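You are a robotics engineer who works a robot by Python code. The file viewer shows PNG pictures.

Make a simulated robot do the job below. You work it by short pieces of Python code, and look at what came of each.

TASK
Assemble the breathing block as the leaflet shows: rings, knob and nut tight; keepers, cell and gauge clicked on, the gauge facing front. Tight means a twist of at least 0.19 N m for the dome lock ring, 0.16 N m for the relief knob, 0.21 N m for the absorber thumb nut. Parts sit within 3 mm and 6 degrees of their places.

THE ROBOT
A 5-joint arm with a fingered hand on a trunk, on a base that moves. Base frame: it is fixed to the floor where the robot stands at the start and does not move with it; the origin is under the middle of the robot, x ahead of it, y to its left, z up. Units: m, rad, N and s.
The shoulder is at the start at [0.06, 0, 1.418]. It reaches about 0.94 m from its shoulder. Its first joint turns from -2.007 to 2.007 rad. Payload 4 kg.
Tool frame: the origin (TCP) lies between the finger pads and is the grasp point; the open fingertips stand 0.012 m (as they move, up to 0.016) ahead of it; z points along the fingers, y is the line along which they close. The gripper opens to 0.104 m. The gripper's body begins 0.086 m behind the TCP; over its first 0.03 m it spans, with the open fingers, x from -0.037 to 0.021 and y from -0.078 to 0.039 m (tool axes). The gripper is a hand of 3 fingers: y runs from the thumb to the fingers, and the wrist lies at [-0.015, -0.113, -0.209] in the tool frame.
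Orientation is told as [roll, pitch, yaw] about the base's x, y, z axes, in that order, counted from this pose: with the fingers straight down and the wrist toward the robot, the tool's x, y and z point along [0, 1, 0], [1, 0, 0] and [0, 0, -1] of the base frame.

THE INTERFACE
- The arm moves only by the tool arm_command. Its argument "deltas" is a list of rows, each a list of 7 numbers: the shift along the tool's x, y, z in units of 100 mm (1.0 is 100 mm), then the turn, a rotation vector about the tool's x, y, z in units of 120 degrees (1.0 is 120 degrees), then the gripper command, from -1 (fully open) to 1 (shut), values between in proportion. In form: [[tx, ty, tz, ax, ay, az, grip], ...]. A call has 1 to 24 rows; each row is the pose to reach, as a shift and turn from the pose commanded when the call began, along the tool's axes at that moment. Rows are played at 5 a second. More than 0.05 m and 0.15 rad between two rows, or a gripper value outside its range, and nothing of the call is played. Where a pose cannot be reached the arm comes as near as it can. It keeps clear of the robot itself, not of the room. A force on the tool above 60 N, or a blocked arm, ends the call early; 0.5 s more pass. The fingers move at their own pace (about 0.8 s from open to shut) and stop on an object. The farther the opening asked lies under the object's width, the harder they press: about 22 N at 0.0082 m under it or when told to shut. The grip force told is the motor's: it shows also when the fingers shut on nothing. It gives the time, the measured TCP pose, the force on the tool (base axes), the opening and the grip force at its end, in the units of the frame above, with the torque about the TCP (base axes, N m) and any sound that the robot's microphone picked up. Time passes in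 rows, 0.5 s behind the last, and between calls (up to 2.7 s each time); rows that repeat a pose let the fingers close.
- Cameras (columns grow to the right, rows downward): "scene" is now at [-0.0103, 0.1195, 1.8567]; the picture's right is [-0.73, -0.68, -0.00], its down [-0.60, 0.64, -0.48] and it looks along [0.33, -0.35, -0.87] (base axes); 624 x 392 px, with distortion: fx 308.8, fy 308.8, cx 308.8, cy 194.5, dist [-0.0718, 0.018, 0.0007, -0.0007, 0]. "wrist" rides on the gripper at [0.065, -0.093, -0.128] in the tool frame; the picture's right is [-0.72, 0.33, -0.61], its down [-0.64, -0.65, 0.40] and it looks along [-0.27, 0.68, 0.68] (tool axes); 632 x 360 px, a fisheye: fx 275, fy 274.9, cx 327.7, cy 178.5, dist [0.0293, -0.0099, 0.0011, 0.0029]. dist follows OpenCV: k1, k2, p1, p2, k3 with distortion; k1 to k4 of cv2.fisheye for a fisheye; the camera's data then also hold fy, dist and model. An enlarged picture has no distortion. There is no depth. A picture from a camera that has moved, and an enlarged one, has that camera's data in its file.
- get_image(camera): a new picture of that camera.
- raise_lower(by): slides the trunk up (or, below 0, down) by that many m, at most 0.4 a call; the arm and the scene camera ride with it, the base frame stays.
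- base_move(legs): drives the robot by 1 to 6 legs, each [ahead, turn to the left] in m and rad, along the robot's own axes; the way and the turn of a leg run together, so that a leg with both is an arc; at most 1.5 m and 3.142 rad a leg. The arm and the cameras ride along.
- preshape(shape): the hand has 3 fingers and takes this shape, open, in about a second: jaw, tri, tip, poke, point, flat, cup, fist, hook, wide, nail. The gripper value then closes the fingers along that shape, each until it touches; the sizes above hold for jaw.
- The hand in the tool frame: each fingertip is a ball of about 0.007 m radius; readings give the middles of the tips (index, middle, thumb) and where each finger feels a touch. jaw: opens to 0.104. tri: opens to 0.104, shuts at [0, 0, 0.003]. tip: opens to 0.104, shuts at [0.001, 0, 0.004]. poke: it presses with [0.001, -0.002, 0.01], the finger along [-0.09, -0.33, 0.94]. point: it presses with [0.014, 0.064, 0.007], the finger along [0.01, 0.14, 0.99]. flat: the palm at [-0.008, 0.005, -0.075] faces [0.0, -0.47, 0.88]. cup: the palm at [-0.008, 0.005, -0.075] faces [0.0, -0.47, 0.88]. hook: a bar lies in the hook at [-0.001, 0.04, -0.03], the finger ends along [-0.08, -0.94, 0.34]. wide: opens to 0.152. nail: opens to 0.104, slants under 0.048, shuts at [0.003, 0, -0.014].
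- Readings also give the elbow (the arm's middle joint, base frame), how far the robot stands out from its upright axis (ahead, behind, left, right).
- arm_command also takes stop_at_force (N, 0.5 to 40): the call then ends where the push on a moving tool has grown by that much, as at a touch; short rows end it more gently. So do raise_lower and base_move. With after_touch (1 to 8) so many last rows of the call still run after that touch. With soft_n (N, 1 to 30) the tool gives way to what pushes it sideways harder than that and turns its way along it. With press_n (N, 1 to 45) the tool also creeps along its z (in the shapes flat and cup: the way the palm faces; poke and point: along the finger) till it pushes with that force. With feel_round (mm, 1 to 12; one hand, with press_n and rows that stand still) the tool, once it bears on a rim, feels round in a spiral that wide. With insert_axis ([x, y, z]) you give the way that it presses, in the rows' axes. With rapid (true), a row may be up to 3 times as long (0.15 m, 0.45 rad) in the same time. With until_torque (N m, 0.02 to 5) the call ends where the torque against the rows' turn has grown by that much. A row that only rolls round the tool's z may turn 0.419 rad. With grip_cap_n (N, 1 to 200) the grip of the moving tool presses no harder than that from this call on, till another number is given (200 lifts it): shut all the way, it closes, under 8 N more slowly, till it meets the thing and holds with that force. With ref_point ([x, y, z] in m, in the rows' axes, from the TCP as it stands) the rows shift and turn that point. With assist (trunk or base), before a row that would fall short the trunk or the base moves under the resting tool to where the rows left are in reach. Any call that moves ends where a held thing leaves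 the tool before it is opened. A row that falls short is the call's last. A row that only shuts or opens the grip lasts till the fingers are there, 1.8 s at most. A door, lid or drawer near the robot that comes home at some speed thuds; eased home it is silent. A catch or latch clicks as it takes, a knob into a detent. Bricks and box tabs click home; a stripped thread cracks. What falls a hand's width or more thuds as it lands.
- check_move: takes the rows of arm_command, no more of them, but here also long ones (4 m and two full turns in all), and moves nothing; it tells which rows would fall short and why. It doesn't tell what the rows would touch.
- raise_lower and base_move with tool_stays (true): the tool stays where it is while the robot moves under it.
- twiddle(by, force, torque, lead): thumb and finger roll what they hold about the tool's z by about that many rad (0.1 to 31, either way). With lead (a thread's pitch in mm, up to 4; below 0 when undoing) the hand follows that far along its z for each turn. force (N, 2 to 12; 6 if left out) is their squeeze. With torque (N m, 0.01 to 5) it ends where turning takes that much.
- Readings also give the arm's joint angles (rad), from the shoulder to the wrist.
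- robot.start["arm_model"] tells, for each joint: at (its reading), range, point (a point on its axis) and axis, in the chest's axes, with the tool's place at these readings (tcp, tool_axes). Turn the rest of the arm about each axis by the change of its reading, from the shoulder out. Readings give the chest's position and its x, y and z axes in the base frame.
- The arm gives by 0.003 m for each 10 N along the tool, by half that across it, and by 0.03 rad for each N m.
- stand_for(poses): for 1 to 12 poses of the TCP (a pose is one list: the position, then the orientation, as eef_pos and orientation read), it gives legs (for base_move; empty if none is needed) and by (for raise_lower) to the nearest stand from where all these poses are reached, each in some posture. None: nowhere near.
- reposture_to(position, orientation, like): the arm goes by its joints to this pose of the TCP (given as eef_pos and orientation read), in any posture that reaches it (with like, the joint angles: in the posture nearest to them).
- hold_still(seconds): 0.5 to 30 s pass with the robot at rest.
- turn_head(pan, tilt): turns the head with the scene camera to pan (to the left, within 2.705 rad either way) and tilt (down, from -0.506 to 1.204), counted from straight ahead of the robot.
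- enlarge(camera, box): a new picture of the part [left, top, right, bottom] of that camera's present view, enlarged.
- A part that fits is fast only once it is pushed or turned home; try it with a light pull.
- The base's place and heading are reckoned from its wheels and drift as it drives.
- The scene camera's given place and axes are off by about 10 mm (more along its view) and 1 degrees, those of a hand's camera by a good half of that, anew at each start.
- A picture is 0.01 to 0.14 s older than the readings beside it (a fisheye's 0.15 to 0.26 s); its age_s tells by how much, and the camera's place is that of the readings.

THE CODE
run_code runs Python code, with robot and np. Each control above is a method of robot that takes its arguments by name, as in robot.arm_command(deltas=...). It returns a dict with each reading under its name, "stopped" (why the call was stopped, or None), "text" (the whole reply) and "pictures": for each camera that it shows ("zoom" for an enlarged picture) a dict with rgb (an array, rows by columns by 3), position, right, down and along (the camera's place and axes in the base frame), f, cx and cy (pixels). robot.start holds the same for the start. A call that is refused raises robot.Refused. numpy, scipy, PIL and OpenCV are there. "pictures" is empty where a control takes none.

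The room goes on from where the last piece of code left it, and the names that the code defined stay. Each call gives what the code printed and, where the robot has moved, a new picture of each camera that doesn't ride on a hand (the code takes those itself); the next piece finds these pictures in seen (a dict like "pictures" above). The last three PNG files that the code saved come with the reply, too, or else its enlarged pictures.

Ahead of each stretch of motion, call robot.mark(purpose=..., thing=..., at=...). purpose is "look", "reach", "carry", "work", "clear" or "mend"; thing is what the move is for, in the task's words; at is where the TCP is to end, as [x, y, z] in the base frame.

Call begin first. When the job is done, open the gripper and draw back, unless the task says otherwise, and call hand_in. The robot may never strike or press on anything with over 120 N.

Request:
begin()

```text
The code runs in /workdir/runs/start0.
t: 0.0
eef_pos: [0.0189, -0.2821, 0.9558]
orientation: [0.043, -0.492, -1.813]
force: [0.2, 0.6, 0.8]
torque: [-0.01, 0.0, 0.01]
finger_gap: 0.1036
gripper_force: 0.0
shape: jaw
fingertips: [[0.0059, 0.0582, 0.0032], [-0.0111, 0.0577, 0.0042], [-0.0005, -0.0586, 0.0024]]
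joint angles: [1.775, 1.684, 0.0, 2.328, 0.0, -2.011, 0.042]
elbow: [-0.0091, -0.3274, 1.3445]
trunk travel left (down, up): [-0.931, 0.059]
robot x, y, heading: [0.0002, -0.0009, 0.001]
stands out: [0.286, 0.286, 0.326, 0.404]
chest position: [0.0008, -0.0001, 1.4184]
chest axes: [[1.0, 0.0, 0.0], [0.0, 1.0, 0.0], [0.0, 0.0, 1.0]]
head pan, tilt: [-0.82, 1.065]
at 0 s; pictures: scene
```

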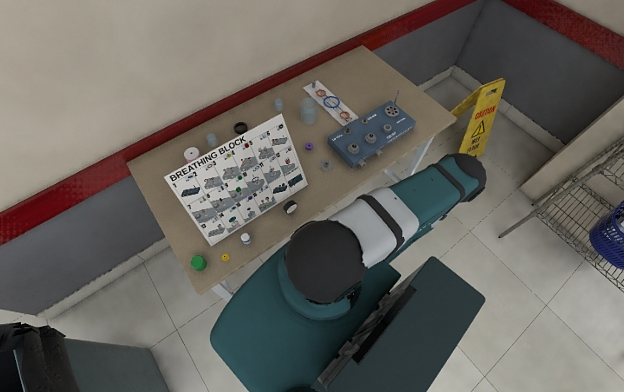

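```python
print(robot.start.keys())
for k,v in robot.start.items():
    if k!='pictures': print(k, v)
p=robot.start['pictures']
for k,v in p.items():
    print(k,{a:b for a,b in v.items() if a!='rgb'})
r=robot.enlarge(camera='scene',box=[155,105,315,250])
print(r['text'])
z=r['pictures']['zoom']; print({a:b for a,b in z.items() if a!='rgb'}, z['rgb'].shape)
```

```text
dict_keys(['stopped', 'text', 't', 'eef_pos', 'orientation', 'force', 'torque', 'finger_gap', 'gripper_force', 'shape', 'fingertips', 'joint angles', 'elbow', 'trunk travel left (down, up)', 'robot x, y, heading', 'stands out', 'chest position', 'chest axes', 'head pan, tilt', 'pictures', 'arm_model'])
stopped None
text t: 0.0
eef_pos: [0.0189, -0.2821, 0.9558]
orientation: [0.043, -0.492, -1.813]
force: [0.2, 0.6, 0.8]
torque: [-0.01, 0.0, 0.01]
finger_gap: 0.1036
gripper_force: 0.0
shape: jaw
fingertips: [[0.0059, 0.0582, 0.0032], [-0.0111, 0.0577, 0.0042], [-0.0005, -0.0586, 0.0024]]
joint angles: [1.775, 1.684, 0.0, 2.328, 0.0, -2.011, 0.042]
elbow: [-0.0091, -0.3274, 1.3445]
trunk travel left (down, up): [-0.931, 0.059]
robot x, y, heading: [0.0002, -0.0009, 0.001]
stands out: [0.286, 0.286, 0.326, 0.404]
chest position: [0.0008, -0.0001, 1.4184]
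chest axes: [[1.0, 0.0, 0.0], [0.0, 1.0, 0.0], [0.0, 0.0, 1.0]]
head pan, tilt: [-0.82, 1.065]
t 0.0
eef_pos [0.0189, -0.2821, 0.9558]
orientation [0.043, -0.492, -1.813]
force [0.2, 0.6, 0.8]
torque [-0.01, 0.0, 0.01]
finger_gap 0.1036
gripper_force 0.0
shape jaw
fingertips [[0.0059, 0.0582, 0.0032], [-0.0111, 0.0577, 0.0042], [-0.0005, -0.0586, 0.0024]]
joint angles [1.775, 1.684, 0.0, 2.328, 0.0, -2.011, 0.042]
elbow [-0.0091, -0.3274, 1.3445]
trunk travel left (down, up) [-0.931, 0.059]
robot x, y, heading [0.0002, -0.0009, 0.001]
stands out [0.286, 0.286, 0.326, 0.404]
chest position [0.0008, -0.0001, 1.4184]
chest axes [[1.0, 0.0, 0.0], [0.0, 1.0, 0.0], [0.0, 0.0, 1.0]]
head pan, tilt [-0.82, 1.065]
arm_model {'at': [1.7743, 1.68424, 0.0, 2.32827, 0.0, -2.0101, 0.04189], 'range': [[-1.95477, 1.95477], [-0.31416, 2.70526], [0.0, 0.0], [0.03491, 2.56563], [0.0, 0.0], [-2.00713, 2.00713], [-3.00197, 3.00197]], 'point': [[0.06, 0.0001, -0.0999], [0.06, 0.0001, 0.0001], [0.0396, -0.099, -0.0115], [-0.0073, -0.326, -0.0755], [0.0054, -0.2646, -0.1772], [0.0427, -0.0839, -0.3325], [0.0298, -0.1462, -0.3618]], 'axis': [[0.0, 0.0, -1.0], [0.9794, -0.2022, 0.0], [0.0, 0.0, 0.0], [0.9794, -0.2022, 0.0], [0.0, 0.0, 0.0], [0.9794, -0.2022, 0.0], [-0.1836, -0.8895, -0.4184]], 'slides': [False, False, False, False, False, False, False], 'tcp': [0.0186, -0.2825, -0.4624], 'tool_axes': [[0.9749, -0.2192, 0.0381], [-0.2108, -0.8555, 0.4729], [-0.0711, -0.4691, -0.8803]]}
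scene {'position': array([-0.0103,  0.1195,  1.8567]), 'right': array([-7.311e-01, -6.823e-01, -1.000e-04]), 'down': array([-0.5967,  0.6393, -0.485 ]), 'along': array([ 0.331 , -0.3545, -0.8745]), 'f': 308.8, 'cx': 308.8, 'cy': 194.5, 'fy': 308.8, 'dist': array([-0.0718,  0.018 ,  0.0007, -0.0007,  0.    ]), 'model': 'radial', 'age_s': 0.024}
wrist {'position': array([ 0.111 , -0.157 ,  1.0273]), 'right': array([-0.7267,  0.1658,  0.6666]), 'down': array([-0.5154,  0.51  , -0.6887]), 'along': array([-0.4542, -0.8441, -0.2851]), 'f': 275.0, 'cx': 327.7, 'cy': 178.5, 'fy': 274.9, 'dist': array([ 0.0293, -0.0099,  0.0011,  0.0029]), 'model': 'fisheye', 'age_s': 0.2}
2.62 times; it has an f, cx and cy of its own
{'position': array([-0.0103,  0.1195,  1.8567]), 'right': array([-7.311e-01, -6.823e-01, -1.000e-04]), 'down': array([-0.5967,  0.6393, -0.485 ]), 'along': array([ 0.331 , -0.3545, -0.8745]), 'f': 809.8, 'cx': 509.8, 'cy': 240.2, 'age_s': 0.024} (388, 624, 3)
at 0 s; pictures: 002_zoom.png
```

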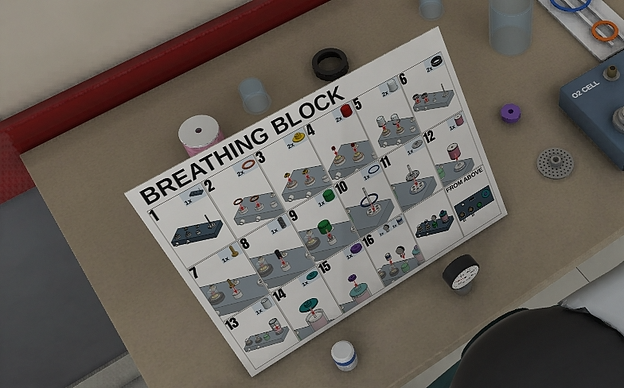

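```python
import cv2, os
from PIL import Image
def save(img,name):
    Image.fromarray(img).save(name)
def zoom(box,cam='scene',name=None):
    r=robot.enlarge(camera=cam,box=box)
    z=r['pictures']['zoom']
    if name: save(z['rgb'],name)
    return z
zs=[]
for b in [[160,140,250,200],[215,110,305,170],[185,185,275,250],[230,150,320,215]]:
    zs.append(zoom(b))
    print(zs[-1]['rgb'].shape, zs[-1]['f'])
```

```text
(388, 624, 3) 1965.5
(388, 624, 3) 1965.5
(388, 624, 3) 1822.3
(388, 624, 3) 1834.5
at 0 s; pictures: 004_zoom.png, 005_zoom.png, 006_zoom.png
```

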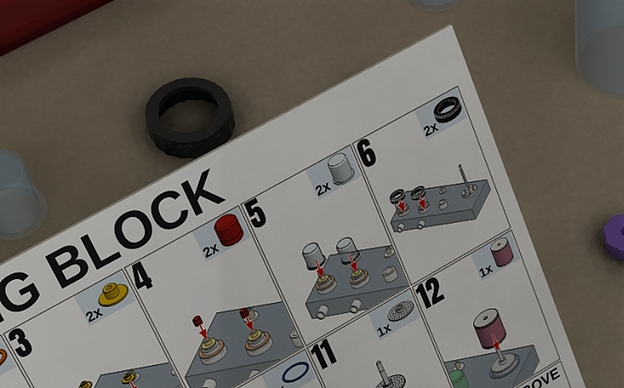

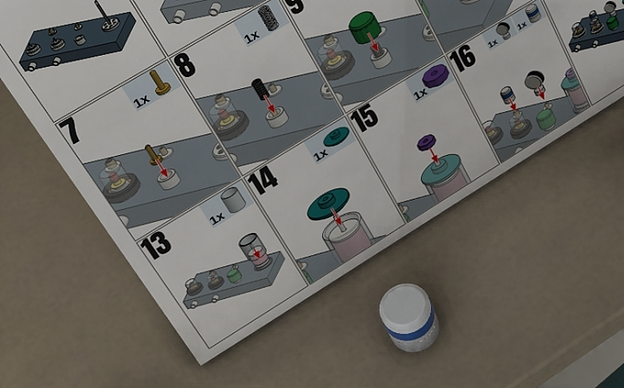

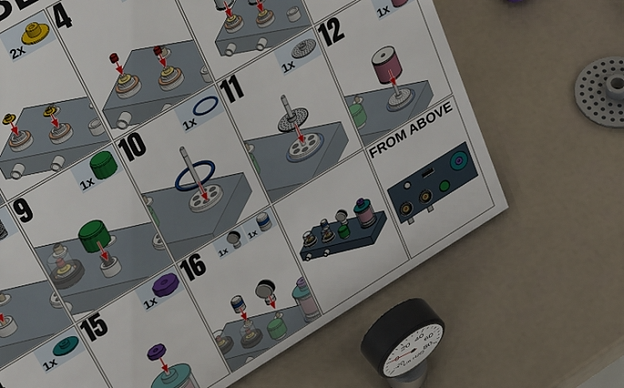

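```python
def mosaic(x0,y0,x1,y1,cam='scene',S=6.0,bw=96,bh=60,ov=14):
    # returns pinhole mosaic dict
    zs=[]
    xs=np.arange(x0,x1-ov,bw-ov); ys=np.arange(y0,y1-ov,bh-ov)
    for y in ys:
        for x in xs:
            zs.append(zoom([int(x),int(y),int(x+bw),int(y+bh)],cam))
    F=zs[0]['f']
    F=1850. if cam=='scene' else F
    # extents
    u0=min(-z['cx']*F/z['f'] for z in zs); v0=min(-z['cy']*F/z['f'] for z in zs)
    u1=max((z['rgb'].shape[1]-z['cx'])*F/z['f'] for z in zs); v1=max((z['rgb'].shape[0]-z['cy'])*F/z['f'] for z in zs)
    W=int(u1-u0);H=int(v1-v0)
    acc=np.zeros((H,W,3));wt=np.zeros((H,W))
    for z in zs:
        s=F/z['f']
        M=np.array([[s,0,-z['cx']*s-u0],[0,s,-z['cy']*s-v0]])
        h,w=z['rgb'].shape[:2]
        m=np.minimum.outer(np.minimum(np.arange(h),np.arange(h)[::-1]),np.minimum(np.arange(w),np.arange(w)[::-1])).astype(np.float32)
        m=np.clip(m-1,0,30)
        a=cv2.warpAffine(z['rgb'].astype(np.float32),M,(W,H),flags=cv2.INTER_CUBIC)
        mm=cv2.warpAffine(m,M,(W,H))
        acc+=a*mm[...,None];wt+=mm
    img=np.clip(acc/np.maximum(wt,1e-6)[...,None],0,255).astype(np.uint8)
    d=dict(zs[0]); d.update(rgb=img,f=F,cx=-u0,cy=-v0)
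    return d
M0=mosaic(120,40,470,300)
print(M0['rgb'].shape,M0['cx'],M0['cy'])
save(M0['rgb'],'m0.png')
print(os.getcwd())
```

```text
(1831, 2676, 3) 1184.4874516849038 978.5404503753127
/workdir/runs/start0
at 0 s; pictures: none, as the robot has not moved
```

View /workdir/runs/start0/m0.png

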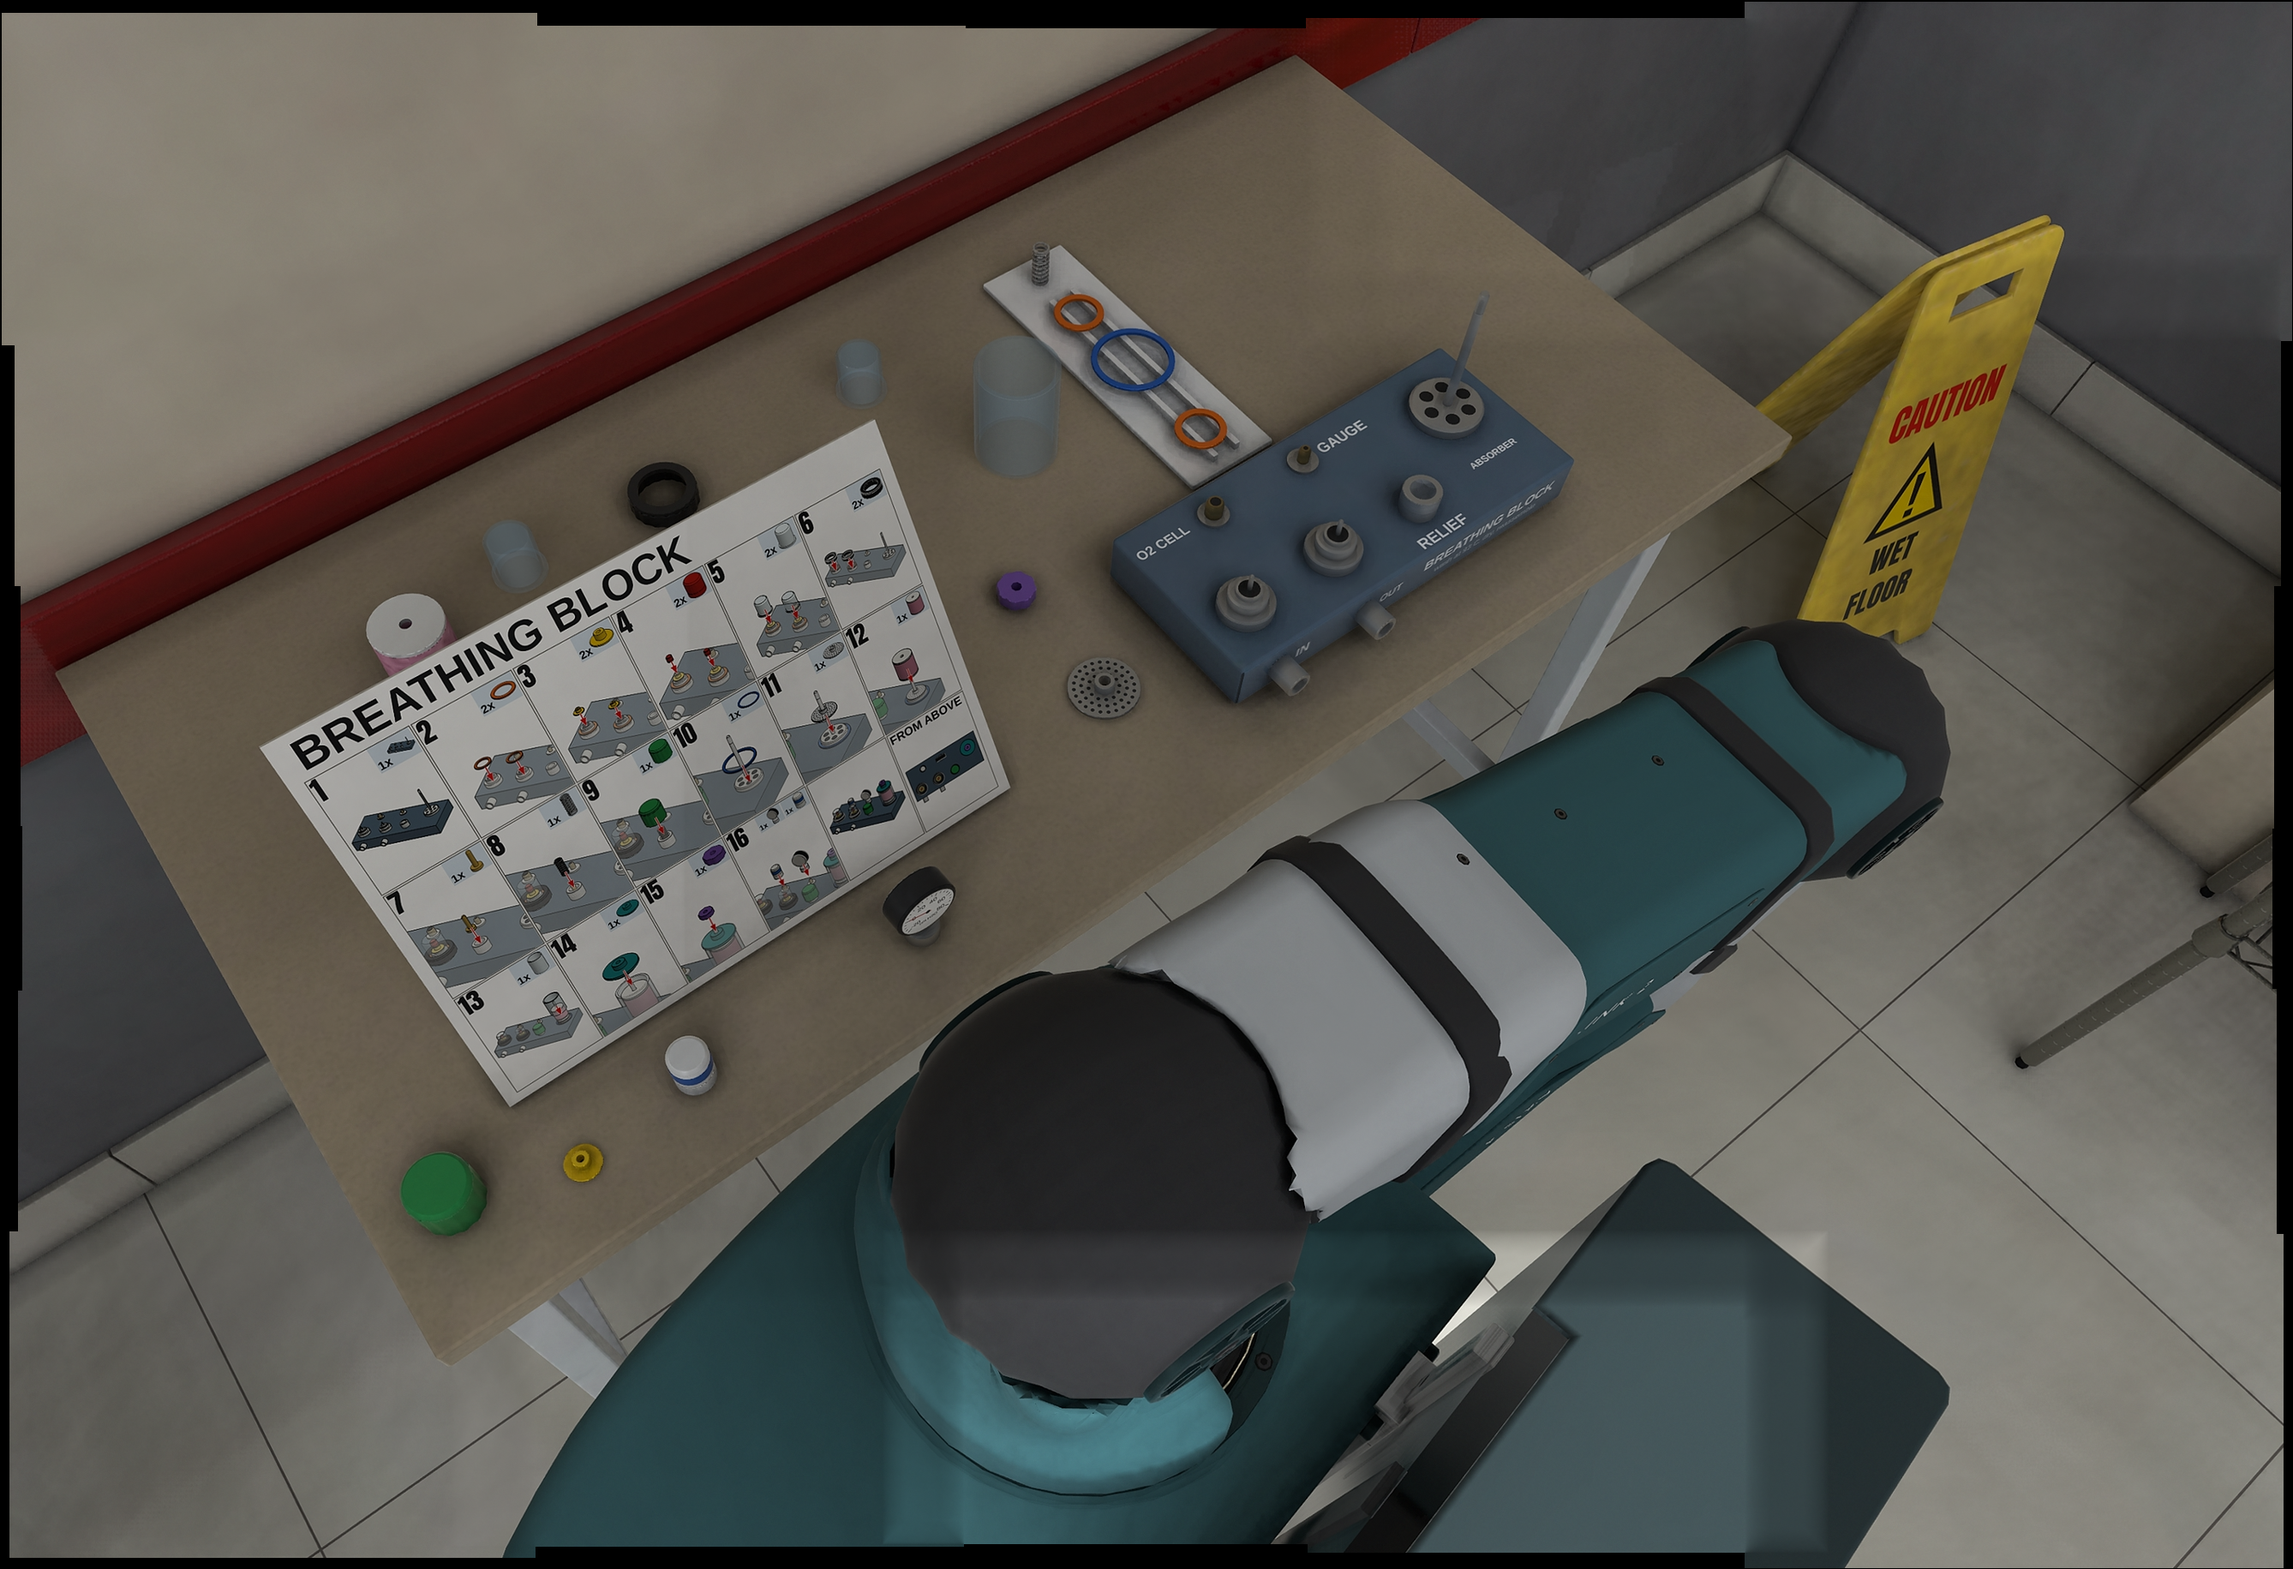

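```python
k=2676/2324
src=np.float32([[263,757],[886,425],[1024,798],[518,1121]])*k
W,H=2400,1700
Hm=cv2.getPerspectiveTransform(src,np.float32([[0,0],[W,0],[W,H],[0,H]]))
L=cv2.warpPerspective(M0['rgb'],Hm,(W,H),flags=cv2.INTER_CUBIC)
L=np.clip(L.astype(float)*1.45,0,255).astype(np.uint8)
save(L,'leaf.png')
```

```text
at 0 s; pictures: none, as the robot has not moved
```

View /workdir/runs/start0/leaf.png

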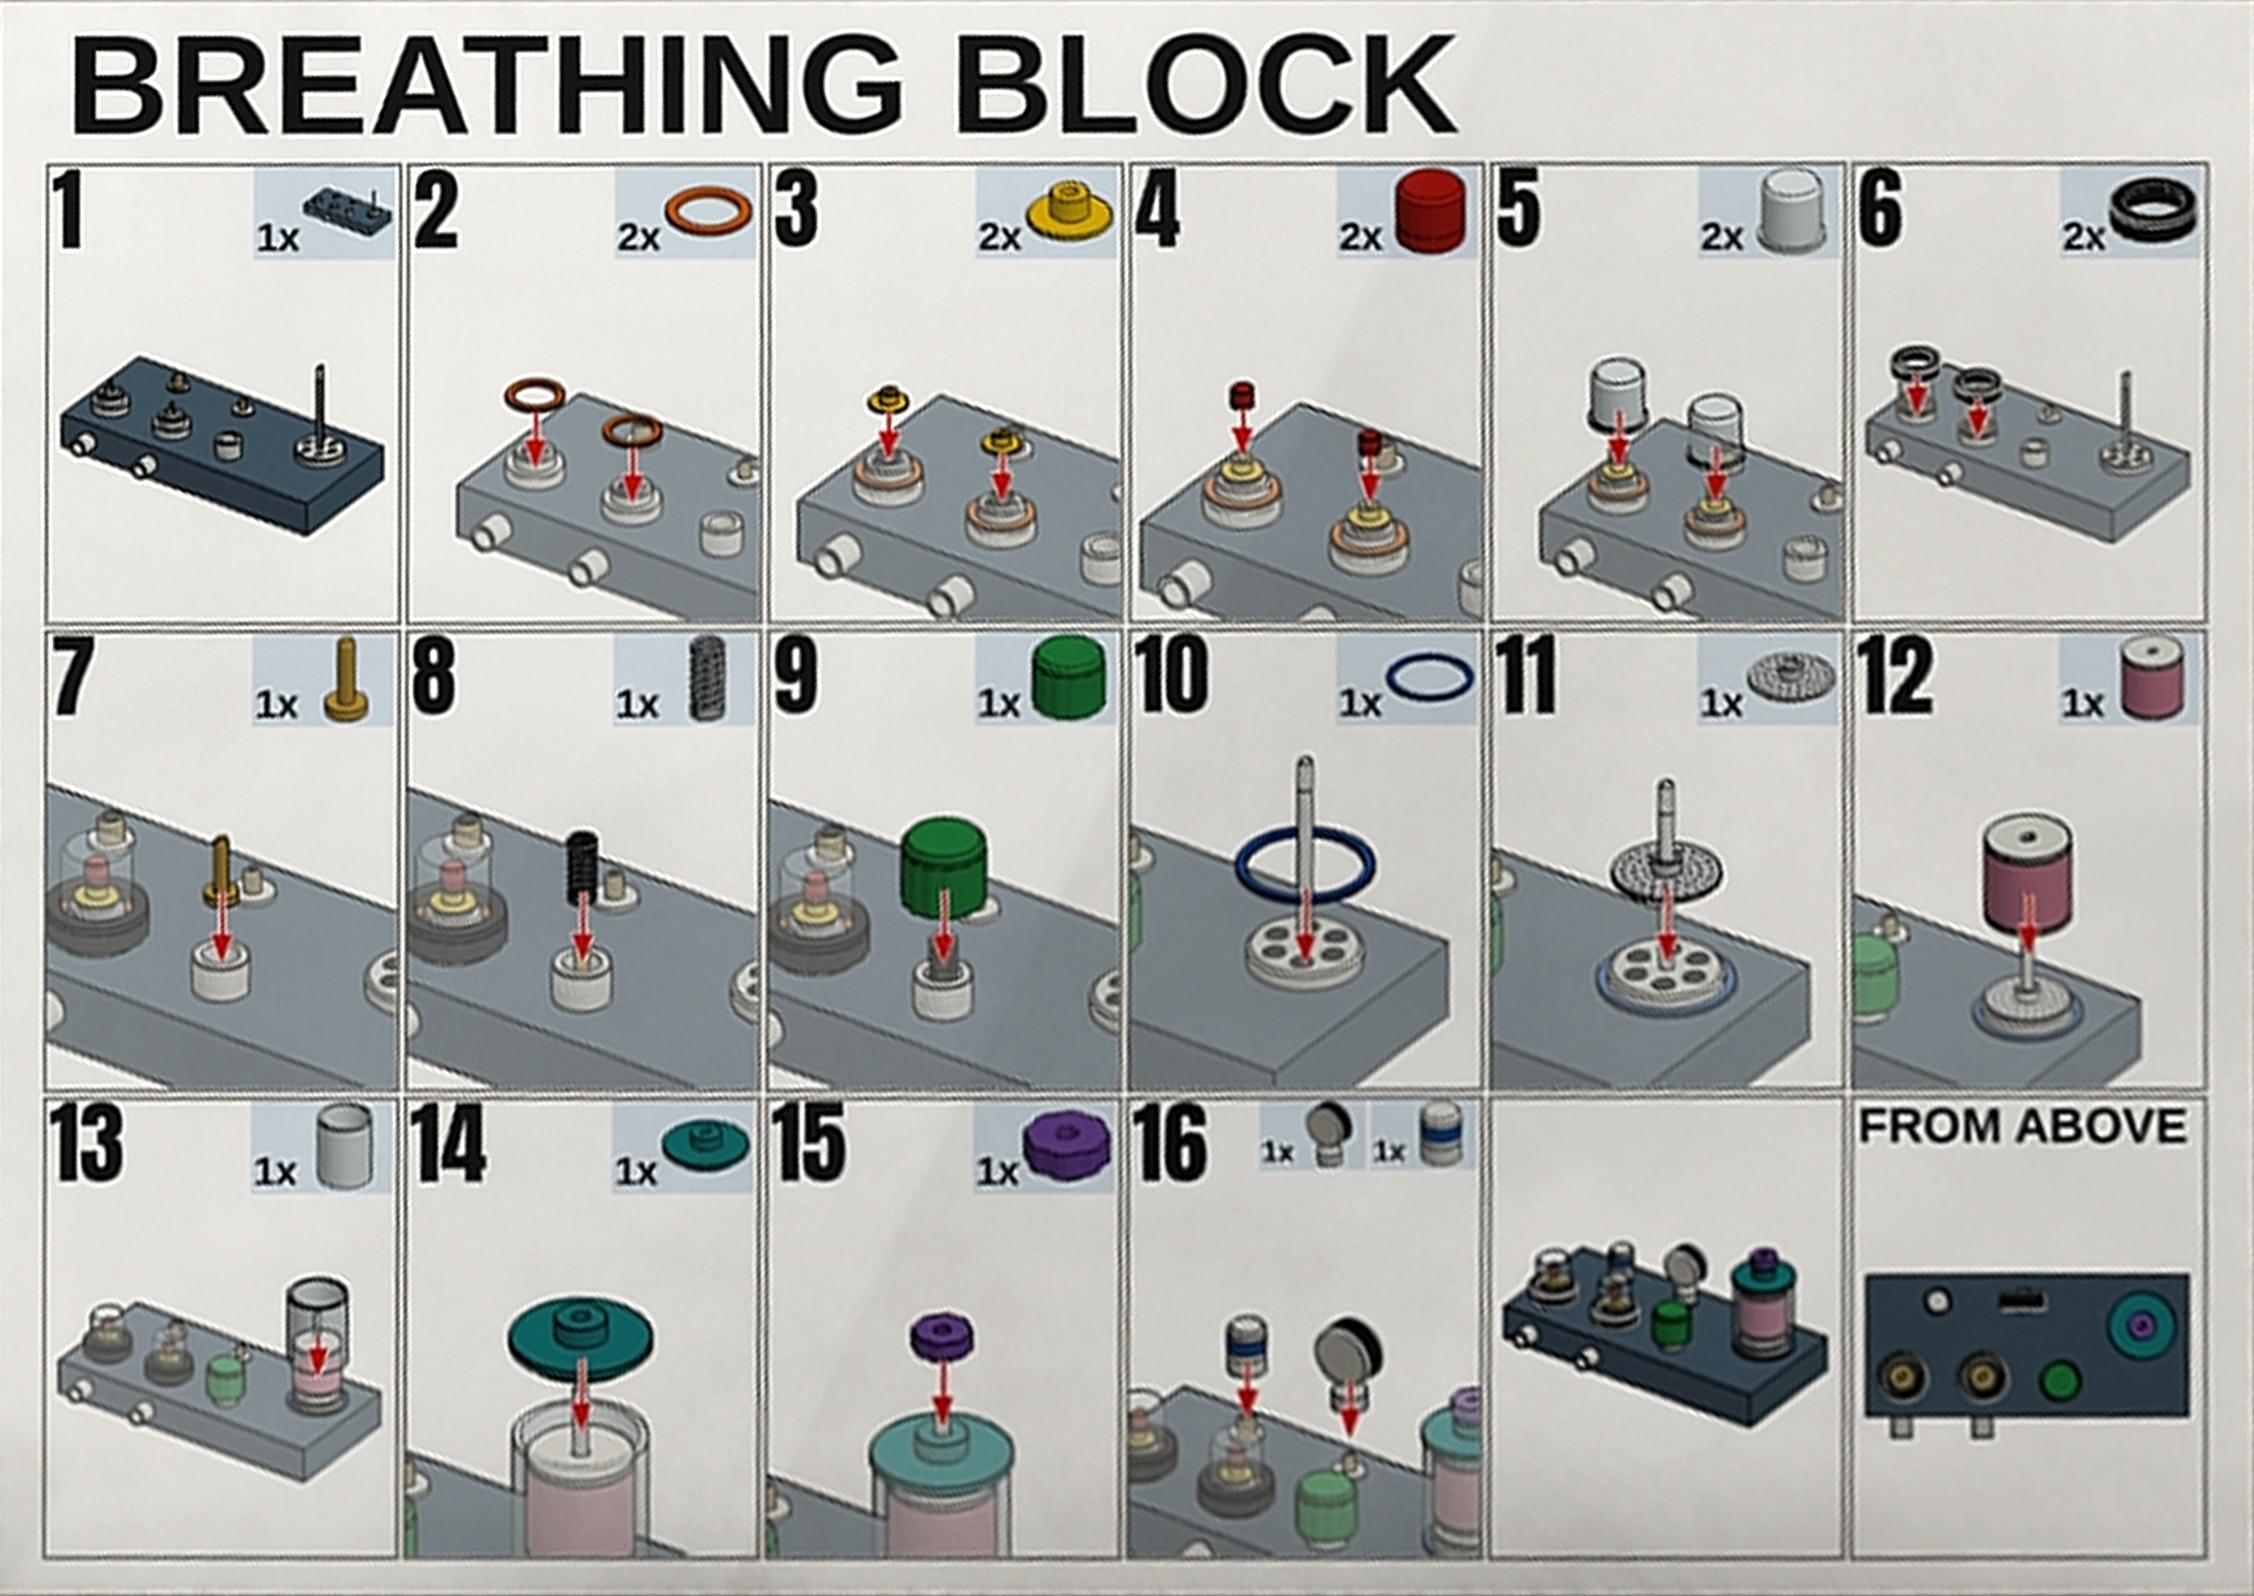

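```python
r=robot.get_image(camera='wrist'); w0=r['pictures']['wrist']; save(w0['rgb'],'w0.png')
def ray(p,u,v):
    m=p.get('model',None)
    if m=='fisheye':
        K=np.array([[p['f'],0,p['cx']],[0,p['fy'],p['cy']],[0,0,1.]])
        x,y=(u-p['cx'])/p['f'],(v-p['cy'])/p['fy']
        td=np.hypot(x,y); th=td; d=p['dist']
        for _ in range(20):
            th=td/(1+d[0]*th**2+d[1]*th**4+d[2]*th**6+d[3]*th**8)
        c=np.array([x/td*np.sin(th),y/td*np.sin(th),np.cos(th)]) if td>1e-9 else np.array([0,0,1.])
    elif m=='radial':
        K=np.array([[p['f'],0,p['cx']],[0,p['fy'],p['cy']],[0,0,1.]])
        x,y=cv2.undistortPoints(np.float64([[[u,v]]]),K,np.array(p['dist']))[0,0]
        c=np.array([x,y,1.])
    else:
        c=np.array([(u-p['cx'])/p['f'],(v-p['cy'])/p['f'],1.])
    d=c[0]*np.array(p['right'])+c[1]*np.array(p['down'])+c[2]*np.array(p['along'])
    return d/np.linalg.norm(d)
def onz(p,u,v,z):
    d=ray(p,u,v); o=np.array(p['position']); return o+d*(z-o[2])/d[2]
np.set_printoptions(precision=4,suppress=True,linewidth=160)
for z in [0.7,0.75,0.8,0.85,0.9]:
    print(z,[onz(M0,u*k,v*k,z)[:2] for u,v in [(56,682),(1313,56),(1816,441),(443,1372)]])
print('floor corner',onz(M0,1787*k,213*k,0),onz(M0,1630*k,318*k,0),onz(M0,10*k,1290*k,0),onz(M0,290*k,1110*k,0))
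```

```text
0.7 [array([1.1635, 0.108 ]), array([ 0.8942, -1.3218]), array([ 0.1815, -1.1918]), array([0.442 , 0.2338])]
0.75 [array([1.1127, 0.1085]), array([ 0.8551, -1.2595]), array([ 0.1732, -1.1351]), array([0.4225, 0.2289])]
0.8 [array([1.062, 0.109]), array([ 0.816 , -1.1972]), array([ 0.1649, -1.0784]), array([0.4029, 0.2239])]
0.85 [array([1.0113, 0.1095]), array([ 0.7769, -1.1349]), array([ 0.1567, -1.0217]), array([0.3833, 0.219 ])]
0.9 [array([0.9605, 0.11  ]), array([ 0.7378, -1.0726]), array([ 0.1484, -0.9651]), array([0.3638, 0.214 ])]
floor corner [ 0.595 -2.411  0.   ] [ 0.6525 -2.0167  0.    ] [1.1529 0.5863 0.    ] [1.1012 0.2417 0.    ]
at 0 s; pictures: w0.png
```

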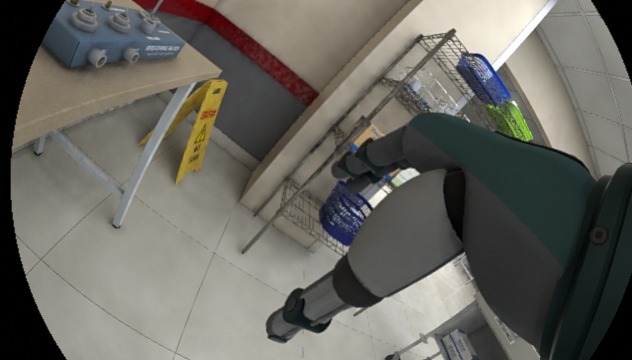

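```python
wz=zoom([30,0,240,120],'wrist','wz.png')
print({a:b for a,b in wz.items() if a!='rgb'},wz['rgb'].shape)
wz2=zoom([40,0,145,75],'wrist','wz2.png')
print({a:b for a,b in wz2.items() if a!='rgb'},wz2['rgb'].shape)
def crop(p,u0,v0,u1,v1,s=2,name=None,gain=1.0):
    u0,v0,u1,v1=map(int,(u0,v0,u1,v1))
    im=cv2.resize(p['rgb'][v0:v1,u0:u1],None,fx=s,fy=s,interpolation=cv2.INTER_CUBIC)
    im=np.clip(im.astype(float)*gain,0,255).astype(np.uint8)
    d=dict(p); d.update(rgb=im,f=p['f']*s,cx=(p['cx']-u0+0.5)*s-0.5,cy=(p['cy']-v0+0.5)*s-0.5)
    if name: save(im,name)
    return d
cB=crop(M0,1100,260,1900,900,2,'cB.png',1.6)
```

```text
{'position': array([ 0.111 , -0.157 ,  1.0273]), 'right': array([-0.7267,  0.1658,  0.6666]), 'down': array([-0.5154,  0.51  , -0.6887]), 'along': array([-0.4542, -0.8441, -0.2851]), 'f': 328.8, 'cx': 705.1, 'cy': 705.1, 'age_s': 0.2} (632, 632, 3)
{'position': array([ 0.111 , -0.157 ,  1.0273]), 'right': array([-0.7267,  0.1658,  0.6666]), 'down': array([-0.5154,  0.51  , -0.6887]), 'along': array([-0.4542, -0.8441, -0.2851]), 'f': 375.7, 'cx': 805.6, 'cy': 805.6, 'age_s': 0.2} (632, 632, 3)
at 0 s; pictures: wz.png, wz2.png, cB.png
```

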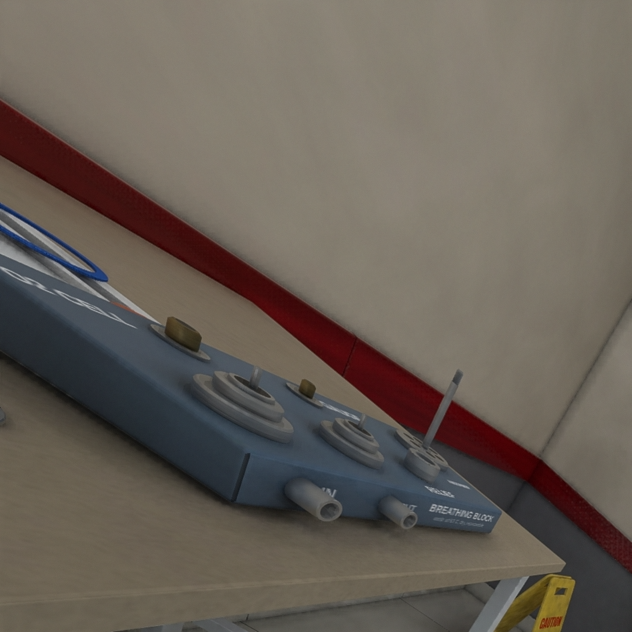

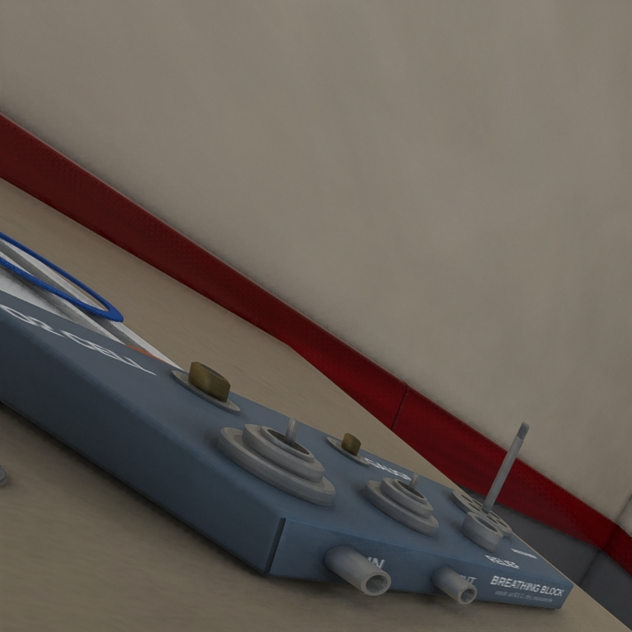

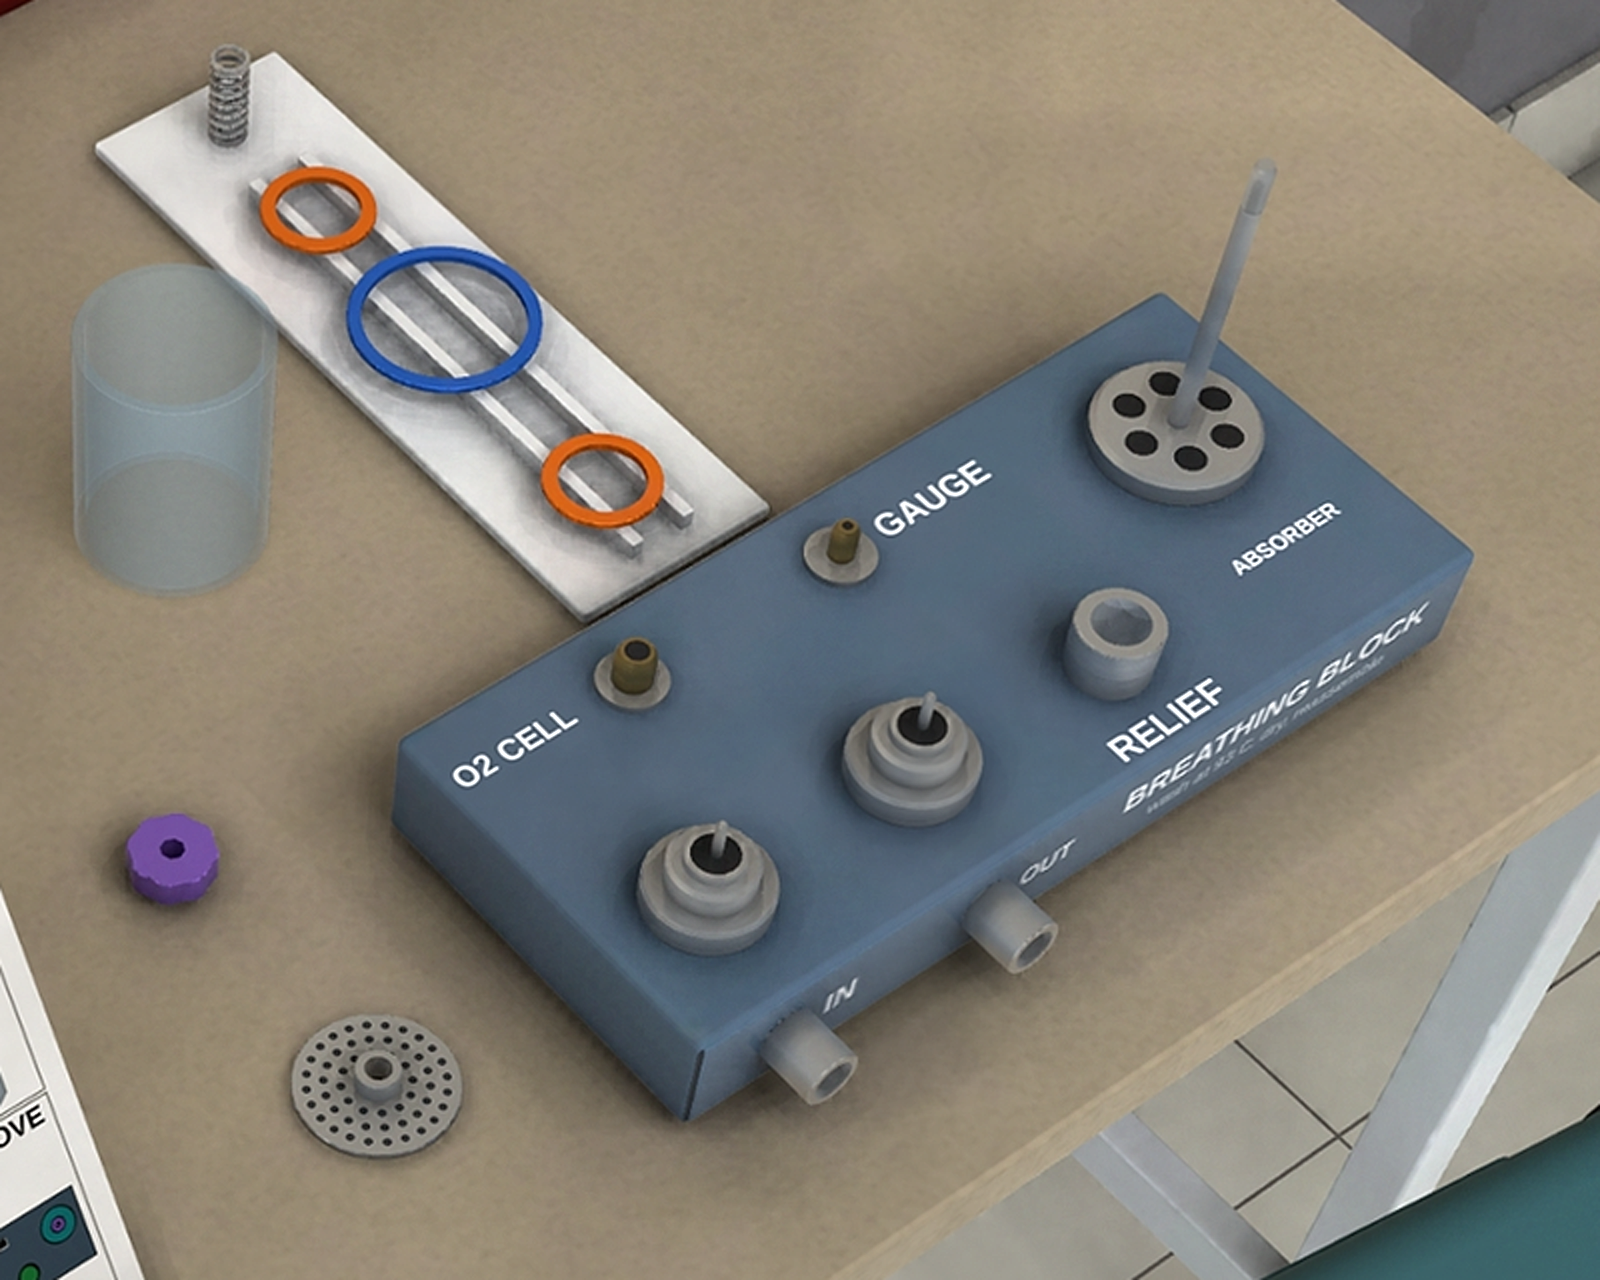

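```python
def tri(obs):
    A=np.zeros((3,3));b=np.zeros(3);rs=[]
    for p,u,v in obs:
        d=ray(p,u,v);o=np.array(p['position']);P=np.eye(3)-np.outer(d,d);A+=P;b+=P@o;rs.append((o,P))
    x=np.linalg.solve(A,b)
    return x,[round(float(np.linalg.norm(P@(x-o))),4) for o,P in rs]
print('blk corner bottom',tri([(cB,686,1120),(wz2,267,574)]))
print('blk corner top',tri([(cB,700,1048),(wz2,283,518)]))
print('pin in top',tri([(cB,722,823),(wz2,294,418)]))
print('pin out top',tri([(cB,930,693),(wz2,416,474)]))
print('rod top',tri([(cB,1266,162),(wz2,526,424)]))
print('in port',tri([(cB,833,1079),(wz2,376,583)]))
print('out port',tri([(cB,1036,949),(wz2,466,594)]))
print('table corner',tri([(M0,1816*k,441*k),(wz,565,564)]))
print('table far corner',tri([(M0,1313*k,56*k),(wz,255,301)]))
print('blk r bottom',tri([(cB,1438,637),(wz2,561,608)]))
```

```text
blk corner bottom (array([ 0.3376, -0.5067,  0.8229]), [0.0002, 0.0002])
blk corner top (array([ 0.3383, -0.5072,  0.8635]), [0.0001, 0.0001])
pin in top (array([ 0.3739, -0.552 ,  0.9082]), [0.001, 0.001])
pin out top (array([ 0.3594, -0.6431,  0.9053]), [0.0015, 0.0015])
rod top (array([ 0.3846, -0.8312,  0.9903]), [0.0031, 0.0031])
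in port (array([ 0.3055, -0.5392,  0.8445]), [0.0006, 0.0006])
out port (array([ 0.2899, -0.6279,  0.8439]), [0.0022, 0.0022])
table corner (array([ 0.1684, -1.0721,  0.8059]), [0.0044, 0.0044])
table far corner (array([ 0.8052, -1.1701,  0.8188]), [0.0053, 0.0053])
blk r bottom (array([ 0.2741, -0.8564,  0.8227]), [0.003, 0.003])
at 0 s; pictures: none, as the robot has not moved
```

```python
ZT=0.82
from scipy.optimize import least_squares
from scipy.spatial.transform import Rotation as Rot
def proj(p,X):
    X=np.atleast_2d(X)-np.array(p['position'])
    c=np.stack([X@np.array(p['right']),X@np.array(p['down']),X@np.array(p['along'])],1)
    m=p.get('model',None)
    if m=='fisheye':
        r=np.hypot(c[:,0],c[:,1]); th=np.arctan2(r,c[:,2]); d=p['dist']
        td=th*(1+d[0]*th**2+d[1]*th**4+d[2]*th**6+d[3]*th**8)
        return np.stack([p['cx']+p['f']*td*c[:,0]/r,p['cy']+p['fy']*td*c[:,1]/r],1)
    x,y=c[:,0]/c[:,2],c[:,1]/c[:,2]
    if m=='radial':
        d=p['dist'];r2=x*x+y*y;f=1+d[0]*r2+d[1]*r2**2+d[4]*r2**3
        x,y=x*f+2*d[2]*x*y+d[3]*(r2+2*x*x), y*f+d[2]*(r2+2*y*y)+2*d[3]*x*y
    return np.stack([p['cx']+p['f']*x,p['cy']+p['f']*y],1)
bl=onz(M0,518*k,1121*k,ZT);br=onz(M0,1024*k,798*k,ZT)
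print(bl,br,np.linalg.norm(bl-br))
e=(br-bl)/np.linalg.norm(br-bl);n=np.cross([0,0,1],e)
def f(q):
    return np.r_[proj(M0,bl+n*q[0]+[0,0,q[1]])[0]-np.array([263,757])*k,proj(M0,br+n*q[0]+[0,0,q[1]])[0]-np.array([886,425])*k]
s=least_squares(f,[0.1,0.2]);print(s.x,s.fun,n,np.hypot(*s.x),np.degrees(np.arctan2(s.x[1],s.x[0])))
tn=np.array([0.984,-0.179,0]);tn/=np.linalg.norm(tn);tl=np.cross([0,0,1],tn)
def ab(X): return np.array([X@tn,X@tl,X[2]])
print('leaf',ab(bl),ab(br),ab(bl+n*s.x[0]+[0,0,s.x[1]]),ab(br+n*s.x[0]+[0,0,s.x[1]]))
for nm,u,v,h in [('knob',447,1203,.035),('disc1',589,1175,.01),('cell',697,1070,.04),('gauge',936,945,0),('screen',1118,690,.012),('nut',1030,594,.015),('can',1029,450,0),('dome2',873,392,0),('dome1',527,580,0),('ring',672,492,.02),('cart',411,632,.07),('spring',1054,283,.005),('or1',1093,316,.015),('blue',1148,364,.015),('or2',1217,434,.015),('tNL',443,1372,0),('tNR',1816,441,0),('tFL',56,682,0),('tFR',1313,56,0)]:
    X=onz(M0,u*k,v*k,ZT+h);print(nm,X,ab(X))
for nm,X in [('in',[0.3739,-0.552,0.9082]),('out',[0.3594,-0.6431,0.9053]),('rod',[0.3846,-0.8312,0.99])]: print(nm,ab(np.array(X)))
```

```text
[0.4913 0.0873 0.82  ] [ 0.415  -0.3309  0.82  ] 0.42506306450044
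[0.1484 0.268 ] [-1.5294  2.564  -1.1505 -1.033 ] [ 0.9838 -0.1793  0.    ] 0.30634219754134456 61.03267541096769
leaf [0.4677 0.1738 0.82  ] [ 0.4676 -0.2513  0.82  ] [0.6161 0.1737 1.088 ] [ 0.6159 -0.2513  1.088 ]
knob [0.464  0.1533 0.855 ] [0.4291 0.2338 0.855 ]
disc1 [0.4228 0.079  0.83  ] [0.4019 0.1534 0.83  ]
cell [ 0.4136 -0.014   0.86  ] [0.4094 0.0602 0.86  ]
gauge [ 0.3774 -0.1987  0.82  ] [ 0.4069 -0.128   0.82  ]
screen [ 0.4234 -0.446   0.832 ] [ 0.4964 -0.3631  0.832 ]
nut [ 0.5349 -0.466   0.835 ] [ 0.6096 -0.3627  0.835 ]
can [ 0.6489 -0.587   0.82  ] [ 0.7435 -0.4614  0.82  ]
dome2 [ 0.7949 -0.5431  0.82  ] [ 0.8793 -0.392   0.82  ]
dome1 [ 0.8519 -0.2058  0.82  ] [ 0.8749 -0.05    0.82  ]
ring [ 0.8203 -0.3387  0.84  ] [ 0.8677 -0.1864  0.84  ]
cart [ 0.8181 -0.0943  0.89  ] [0.8217 0.0536 0.89  ]
spring [ 0.7671 -0.747   0.825 ] [ 0.8884 -0.5977  0.825 ]
or1 [ 0.7058 -0.7316  0.835 ] [ 0.8253 -0.5934  0.835 ]
blue [ 0.6314 -0.7206  0.835 ] [ 0.7502 -0.596   0.835 ]
or2 [ 0.535  -0.6989  0.835 ] [ 0.6514 -0.5918  0.835 ]
tNL [0.3951 0.222  0.82  ] [0.349  0.2891 0.82  ]
tNR [ 0.1616 -1.0558  0.82  ] [ 0.348  -1.0098  0.82  ]
tFL [1.0417 0.1092 0.82  ] [1.0054 0.2938 0.82  ]
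tFR [ 0.8003 -1.1723  0.82  ] [ 0.9972 -1.0101  0.82  ]
in [ 0.4667 -0.4762  0.9082]
out [ 0.4687 -0.5684  0.9053]
rod [ 0.5272 -0.7489  0.99  ]
at 0 s; pictures: none, as the robot has not moved
```

```python
AM=robot.start['arm_model']
q0=np.array(AM['at']);PT=np.array(AM['point']);AX=np.array(AM['axis']);TCP0=np.array(AM['tcp']);R0=np.array(AM['tool_axes']).T
def fk_chest(q):
    # returns joint points, tcp, R in chest frame
    R=np.eye(3);t=np.zeros(3);pts=[]
    for i in range(7):
        pts.append(R@PT[i]+t)
        if np.linalg.norm(AX[i])<0.5: continue
        Ri=Rot.from_rotvec(AX[i]/np.linalg.norm(AX[i])*(q[i]-q0[i])).as_matrix()
        ti=PT[i]-Ri@PT[i]
        t=R@ti+t;R=R@Ri
    return np.array(pts),R@TCP0+t,R@R0
pts,t,R=fk_chest(np.zeros(7));print(pts,t,R)
RN=np.array([[0,1,0],[1,0,0],[0,0,-1.]]).T
def o2R(o): return Rot.from_euler('xyz',o).as_matrix()@RN
def R2o(R): return Rot.from_matrix(R@RN.T).as_euler('xyz')
print(o2R(robot.start['orientation']),R0)
for u,v in [(212,335),(240,290),(395,255),(434,257),(485,297),(270,392),(420,392)]:
    print((u,v),[onz(robot.start['pictures']['scene'],u,v,z)[:2] for z in (1.35,1.25,1.1,0.3)])
for u,v in [(0,325),(60,330),(150,350),(165,392),(462,160),(440,150),(500,236),(530,190),(624,300)]:
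    print((u,v),[ab(onz(robot.start['pictures']['scene'],u,v,z))[:2] for z in (0.7,0)])
```

```text
[[ 0.06    0.0001 -0.0999]
 [ 0.06    0.0001  0.0001]
 [ 0.0601  0.0002  0.1019]
 [ 0.0974  0.0001  0.3395]
 [ 0.06    0.0001  0.453 ]
 [ 0.0601  0.0001  0.6941]
 [ 0.0601  0.0001  0.7642]] [0.0953 0.0152 0.9296] [[ 0.     -0.7986  0.6019]
 [ 1.      0.     -0.    ]
 [ 0.      0.6019  0.7986]]
[[ 0.9748 -0.2114 -0.0715]
 [-0.2199 -0.8557 -0.4685]
 [ 0.0379  0.4724 -0.8806]] [[ 0.9749 -0.2108 -0.0711]
 [-0.2192 -0.8555 -0.4691]
 [ 0.0381  0.4729 -0.8803]]
(212, 335) [array([0.1223, 0.1933]), array([0.1485, 0.2079]), array([0.1878, 0.2297]), array([0.3972, 0.3463])]
(240, 290) [array([0.1424, 0.1187]), array([0.1725, 0.1186]), array([0.2177, 0.1183]), array([0.4588, 0.1171])]
(395, 255) [array([-0.0065, -0.1   ]), array([-0.0057, -0.1433]), array([-0.0046, -0.2083]), array([ 0.0014, -0.5549])]
(434, 257) [array([-0.0584, -0.1427]), array([-0.0679, -0.1945]), array([-0.0821, -0.2721]), array([-0.158 , -0.6862])]
(485, 297) [array([-0.1579, -0.1423]), array([-0.1871, -0.194 ]), array([-0.2308, -0.2715]), array([-0.4639, -0.6848])]
(270, 392) [array([0.0037, 0.1847]), array([0.0065, 0.1976]), array([0.0106, 0.2169]), array([0.0327, 0.32  ])]
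(420, 392) [array([-0.1533,  0.0407]), array([-0.1815,  0.0252]), array([-0.2238,  0.0018]), array([-0.4496, -0.1226])]
(0, 325) [array([0.72 , 0.962]), array([1.1748, 1.4741])]
(60, 330) [array([0.5706, 0.7799]), array([0.9349, 1.1818])]
(150, 350) [array([0.319 , 0.5348]), array([0.5311, 0.7884])]
(165, 392) [array([0.1731, 0.5466]), array([0.2969, 0.8073])]
(462, 160) [array([ 0.2043, -0.9501]), array([ 0.347 , -1.5951])]
(440, 150) [array([ 0.3056, -0.9094]), array([ 0.5096, -1.5297])]
(500, 236) [array([-0.1399, -0.7796]), array([-0.2056, -1.3213])]
(530, 190) [array([-0.0898, -1.0763]), array([-0.125 , -1.7976])]
(624, 300) [array([-0.6022, -0.9575]), array([-0.9475, -1.607 ])]
at 0 s; pictures: none, as the robot has not moved
```

```python
def rectify(p,center,fov=60,size=800,up=(0,0,1),gain=1.0):
    # virtual pinhole view from camera p toward 'center'
    o=np.array(p['position']);a=np.array(center)-o;a/=np.linalg.norm(a)
    r=np.cross(a,up);r/=np.linalg.norm(r);d=np.cross(a,r)
    F=size/2/np.tan(np.radians(fov/2));c=(size-1)/2
    uu,vv=np.meshgrid(np.arange(size),np.arange(size))
    D=a+((uu-c)/F)[...,None]*r+((vv-c)/F)[...,None]*d
    uv=proj(p,o+D.reshape(-1,3)).astype(np.float32).reshape(size,size,2)
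    im=cv2.remap(p['rgb'],uv[...,0],uv[...,1],cv2.INTER_CUBIC)
    im=np.clip(im.astype(float)*gain,0,255).astype(np.uint8)
    return dict(rgb=im,position=o,right=r,down=d,along=a,f=F,cx=c,cy=c)
v=rectify(w0,[0.25,-0.9,0.3],100,900,gain=1.3);save(v['rgb'],'a.png')
c=crop(M0,200,1300,1100,1831,1.3,'b.png',1.5)
```

```text
at 0 s; pictures: a.png, b.png
```

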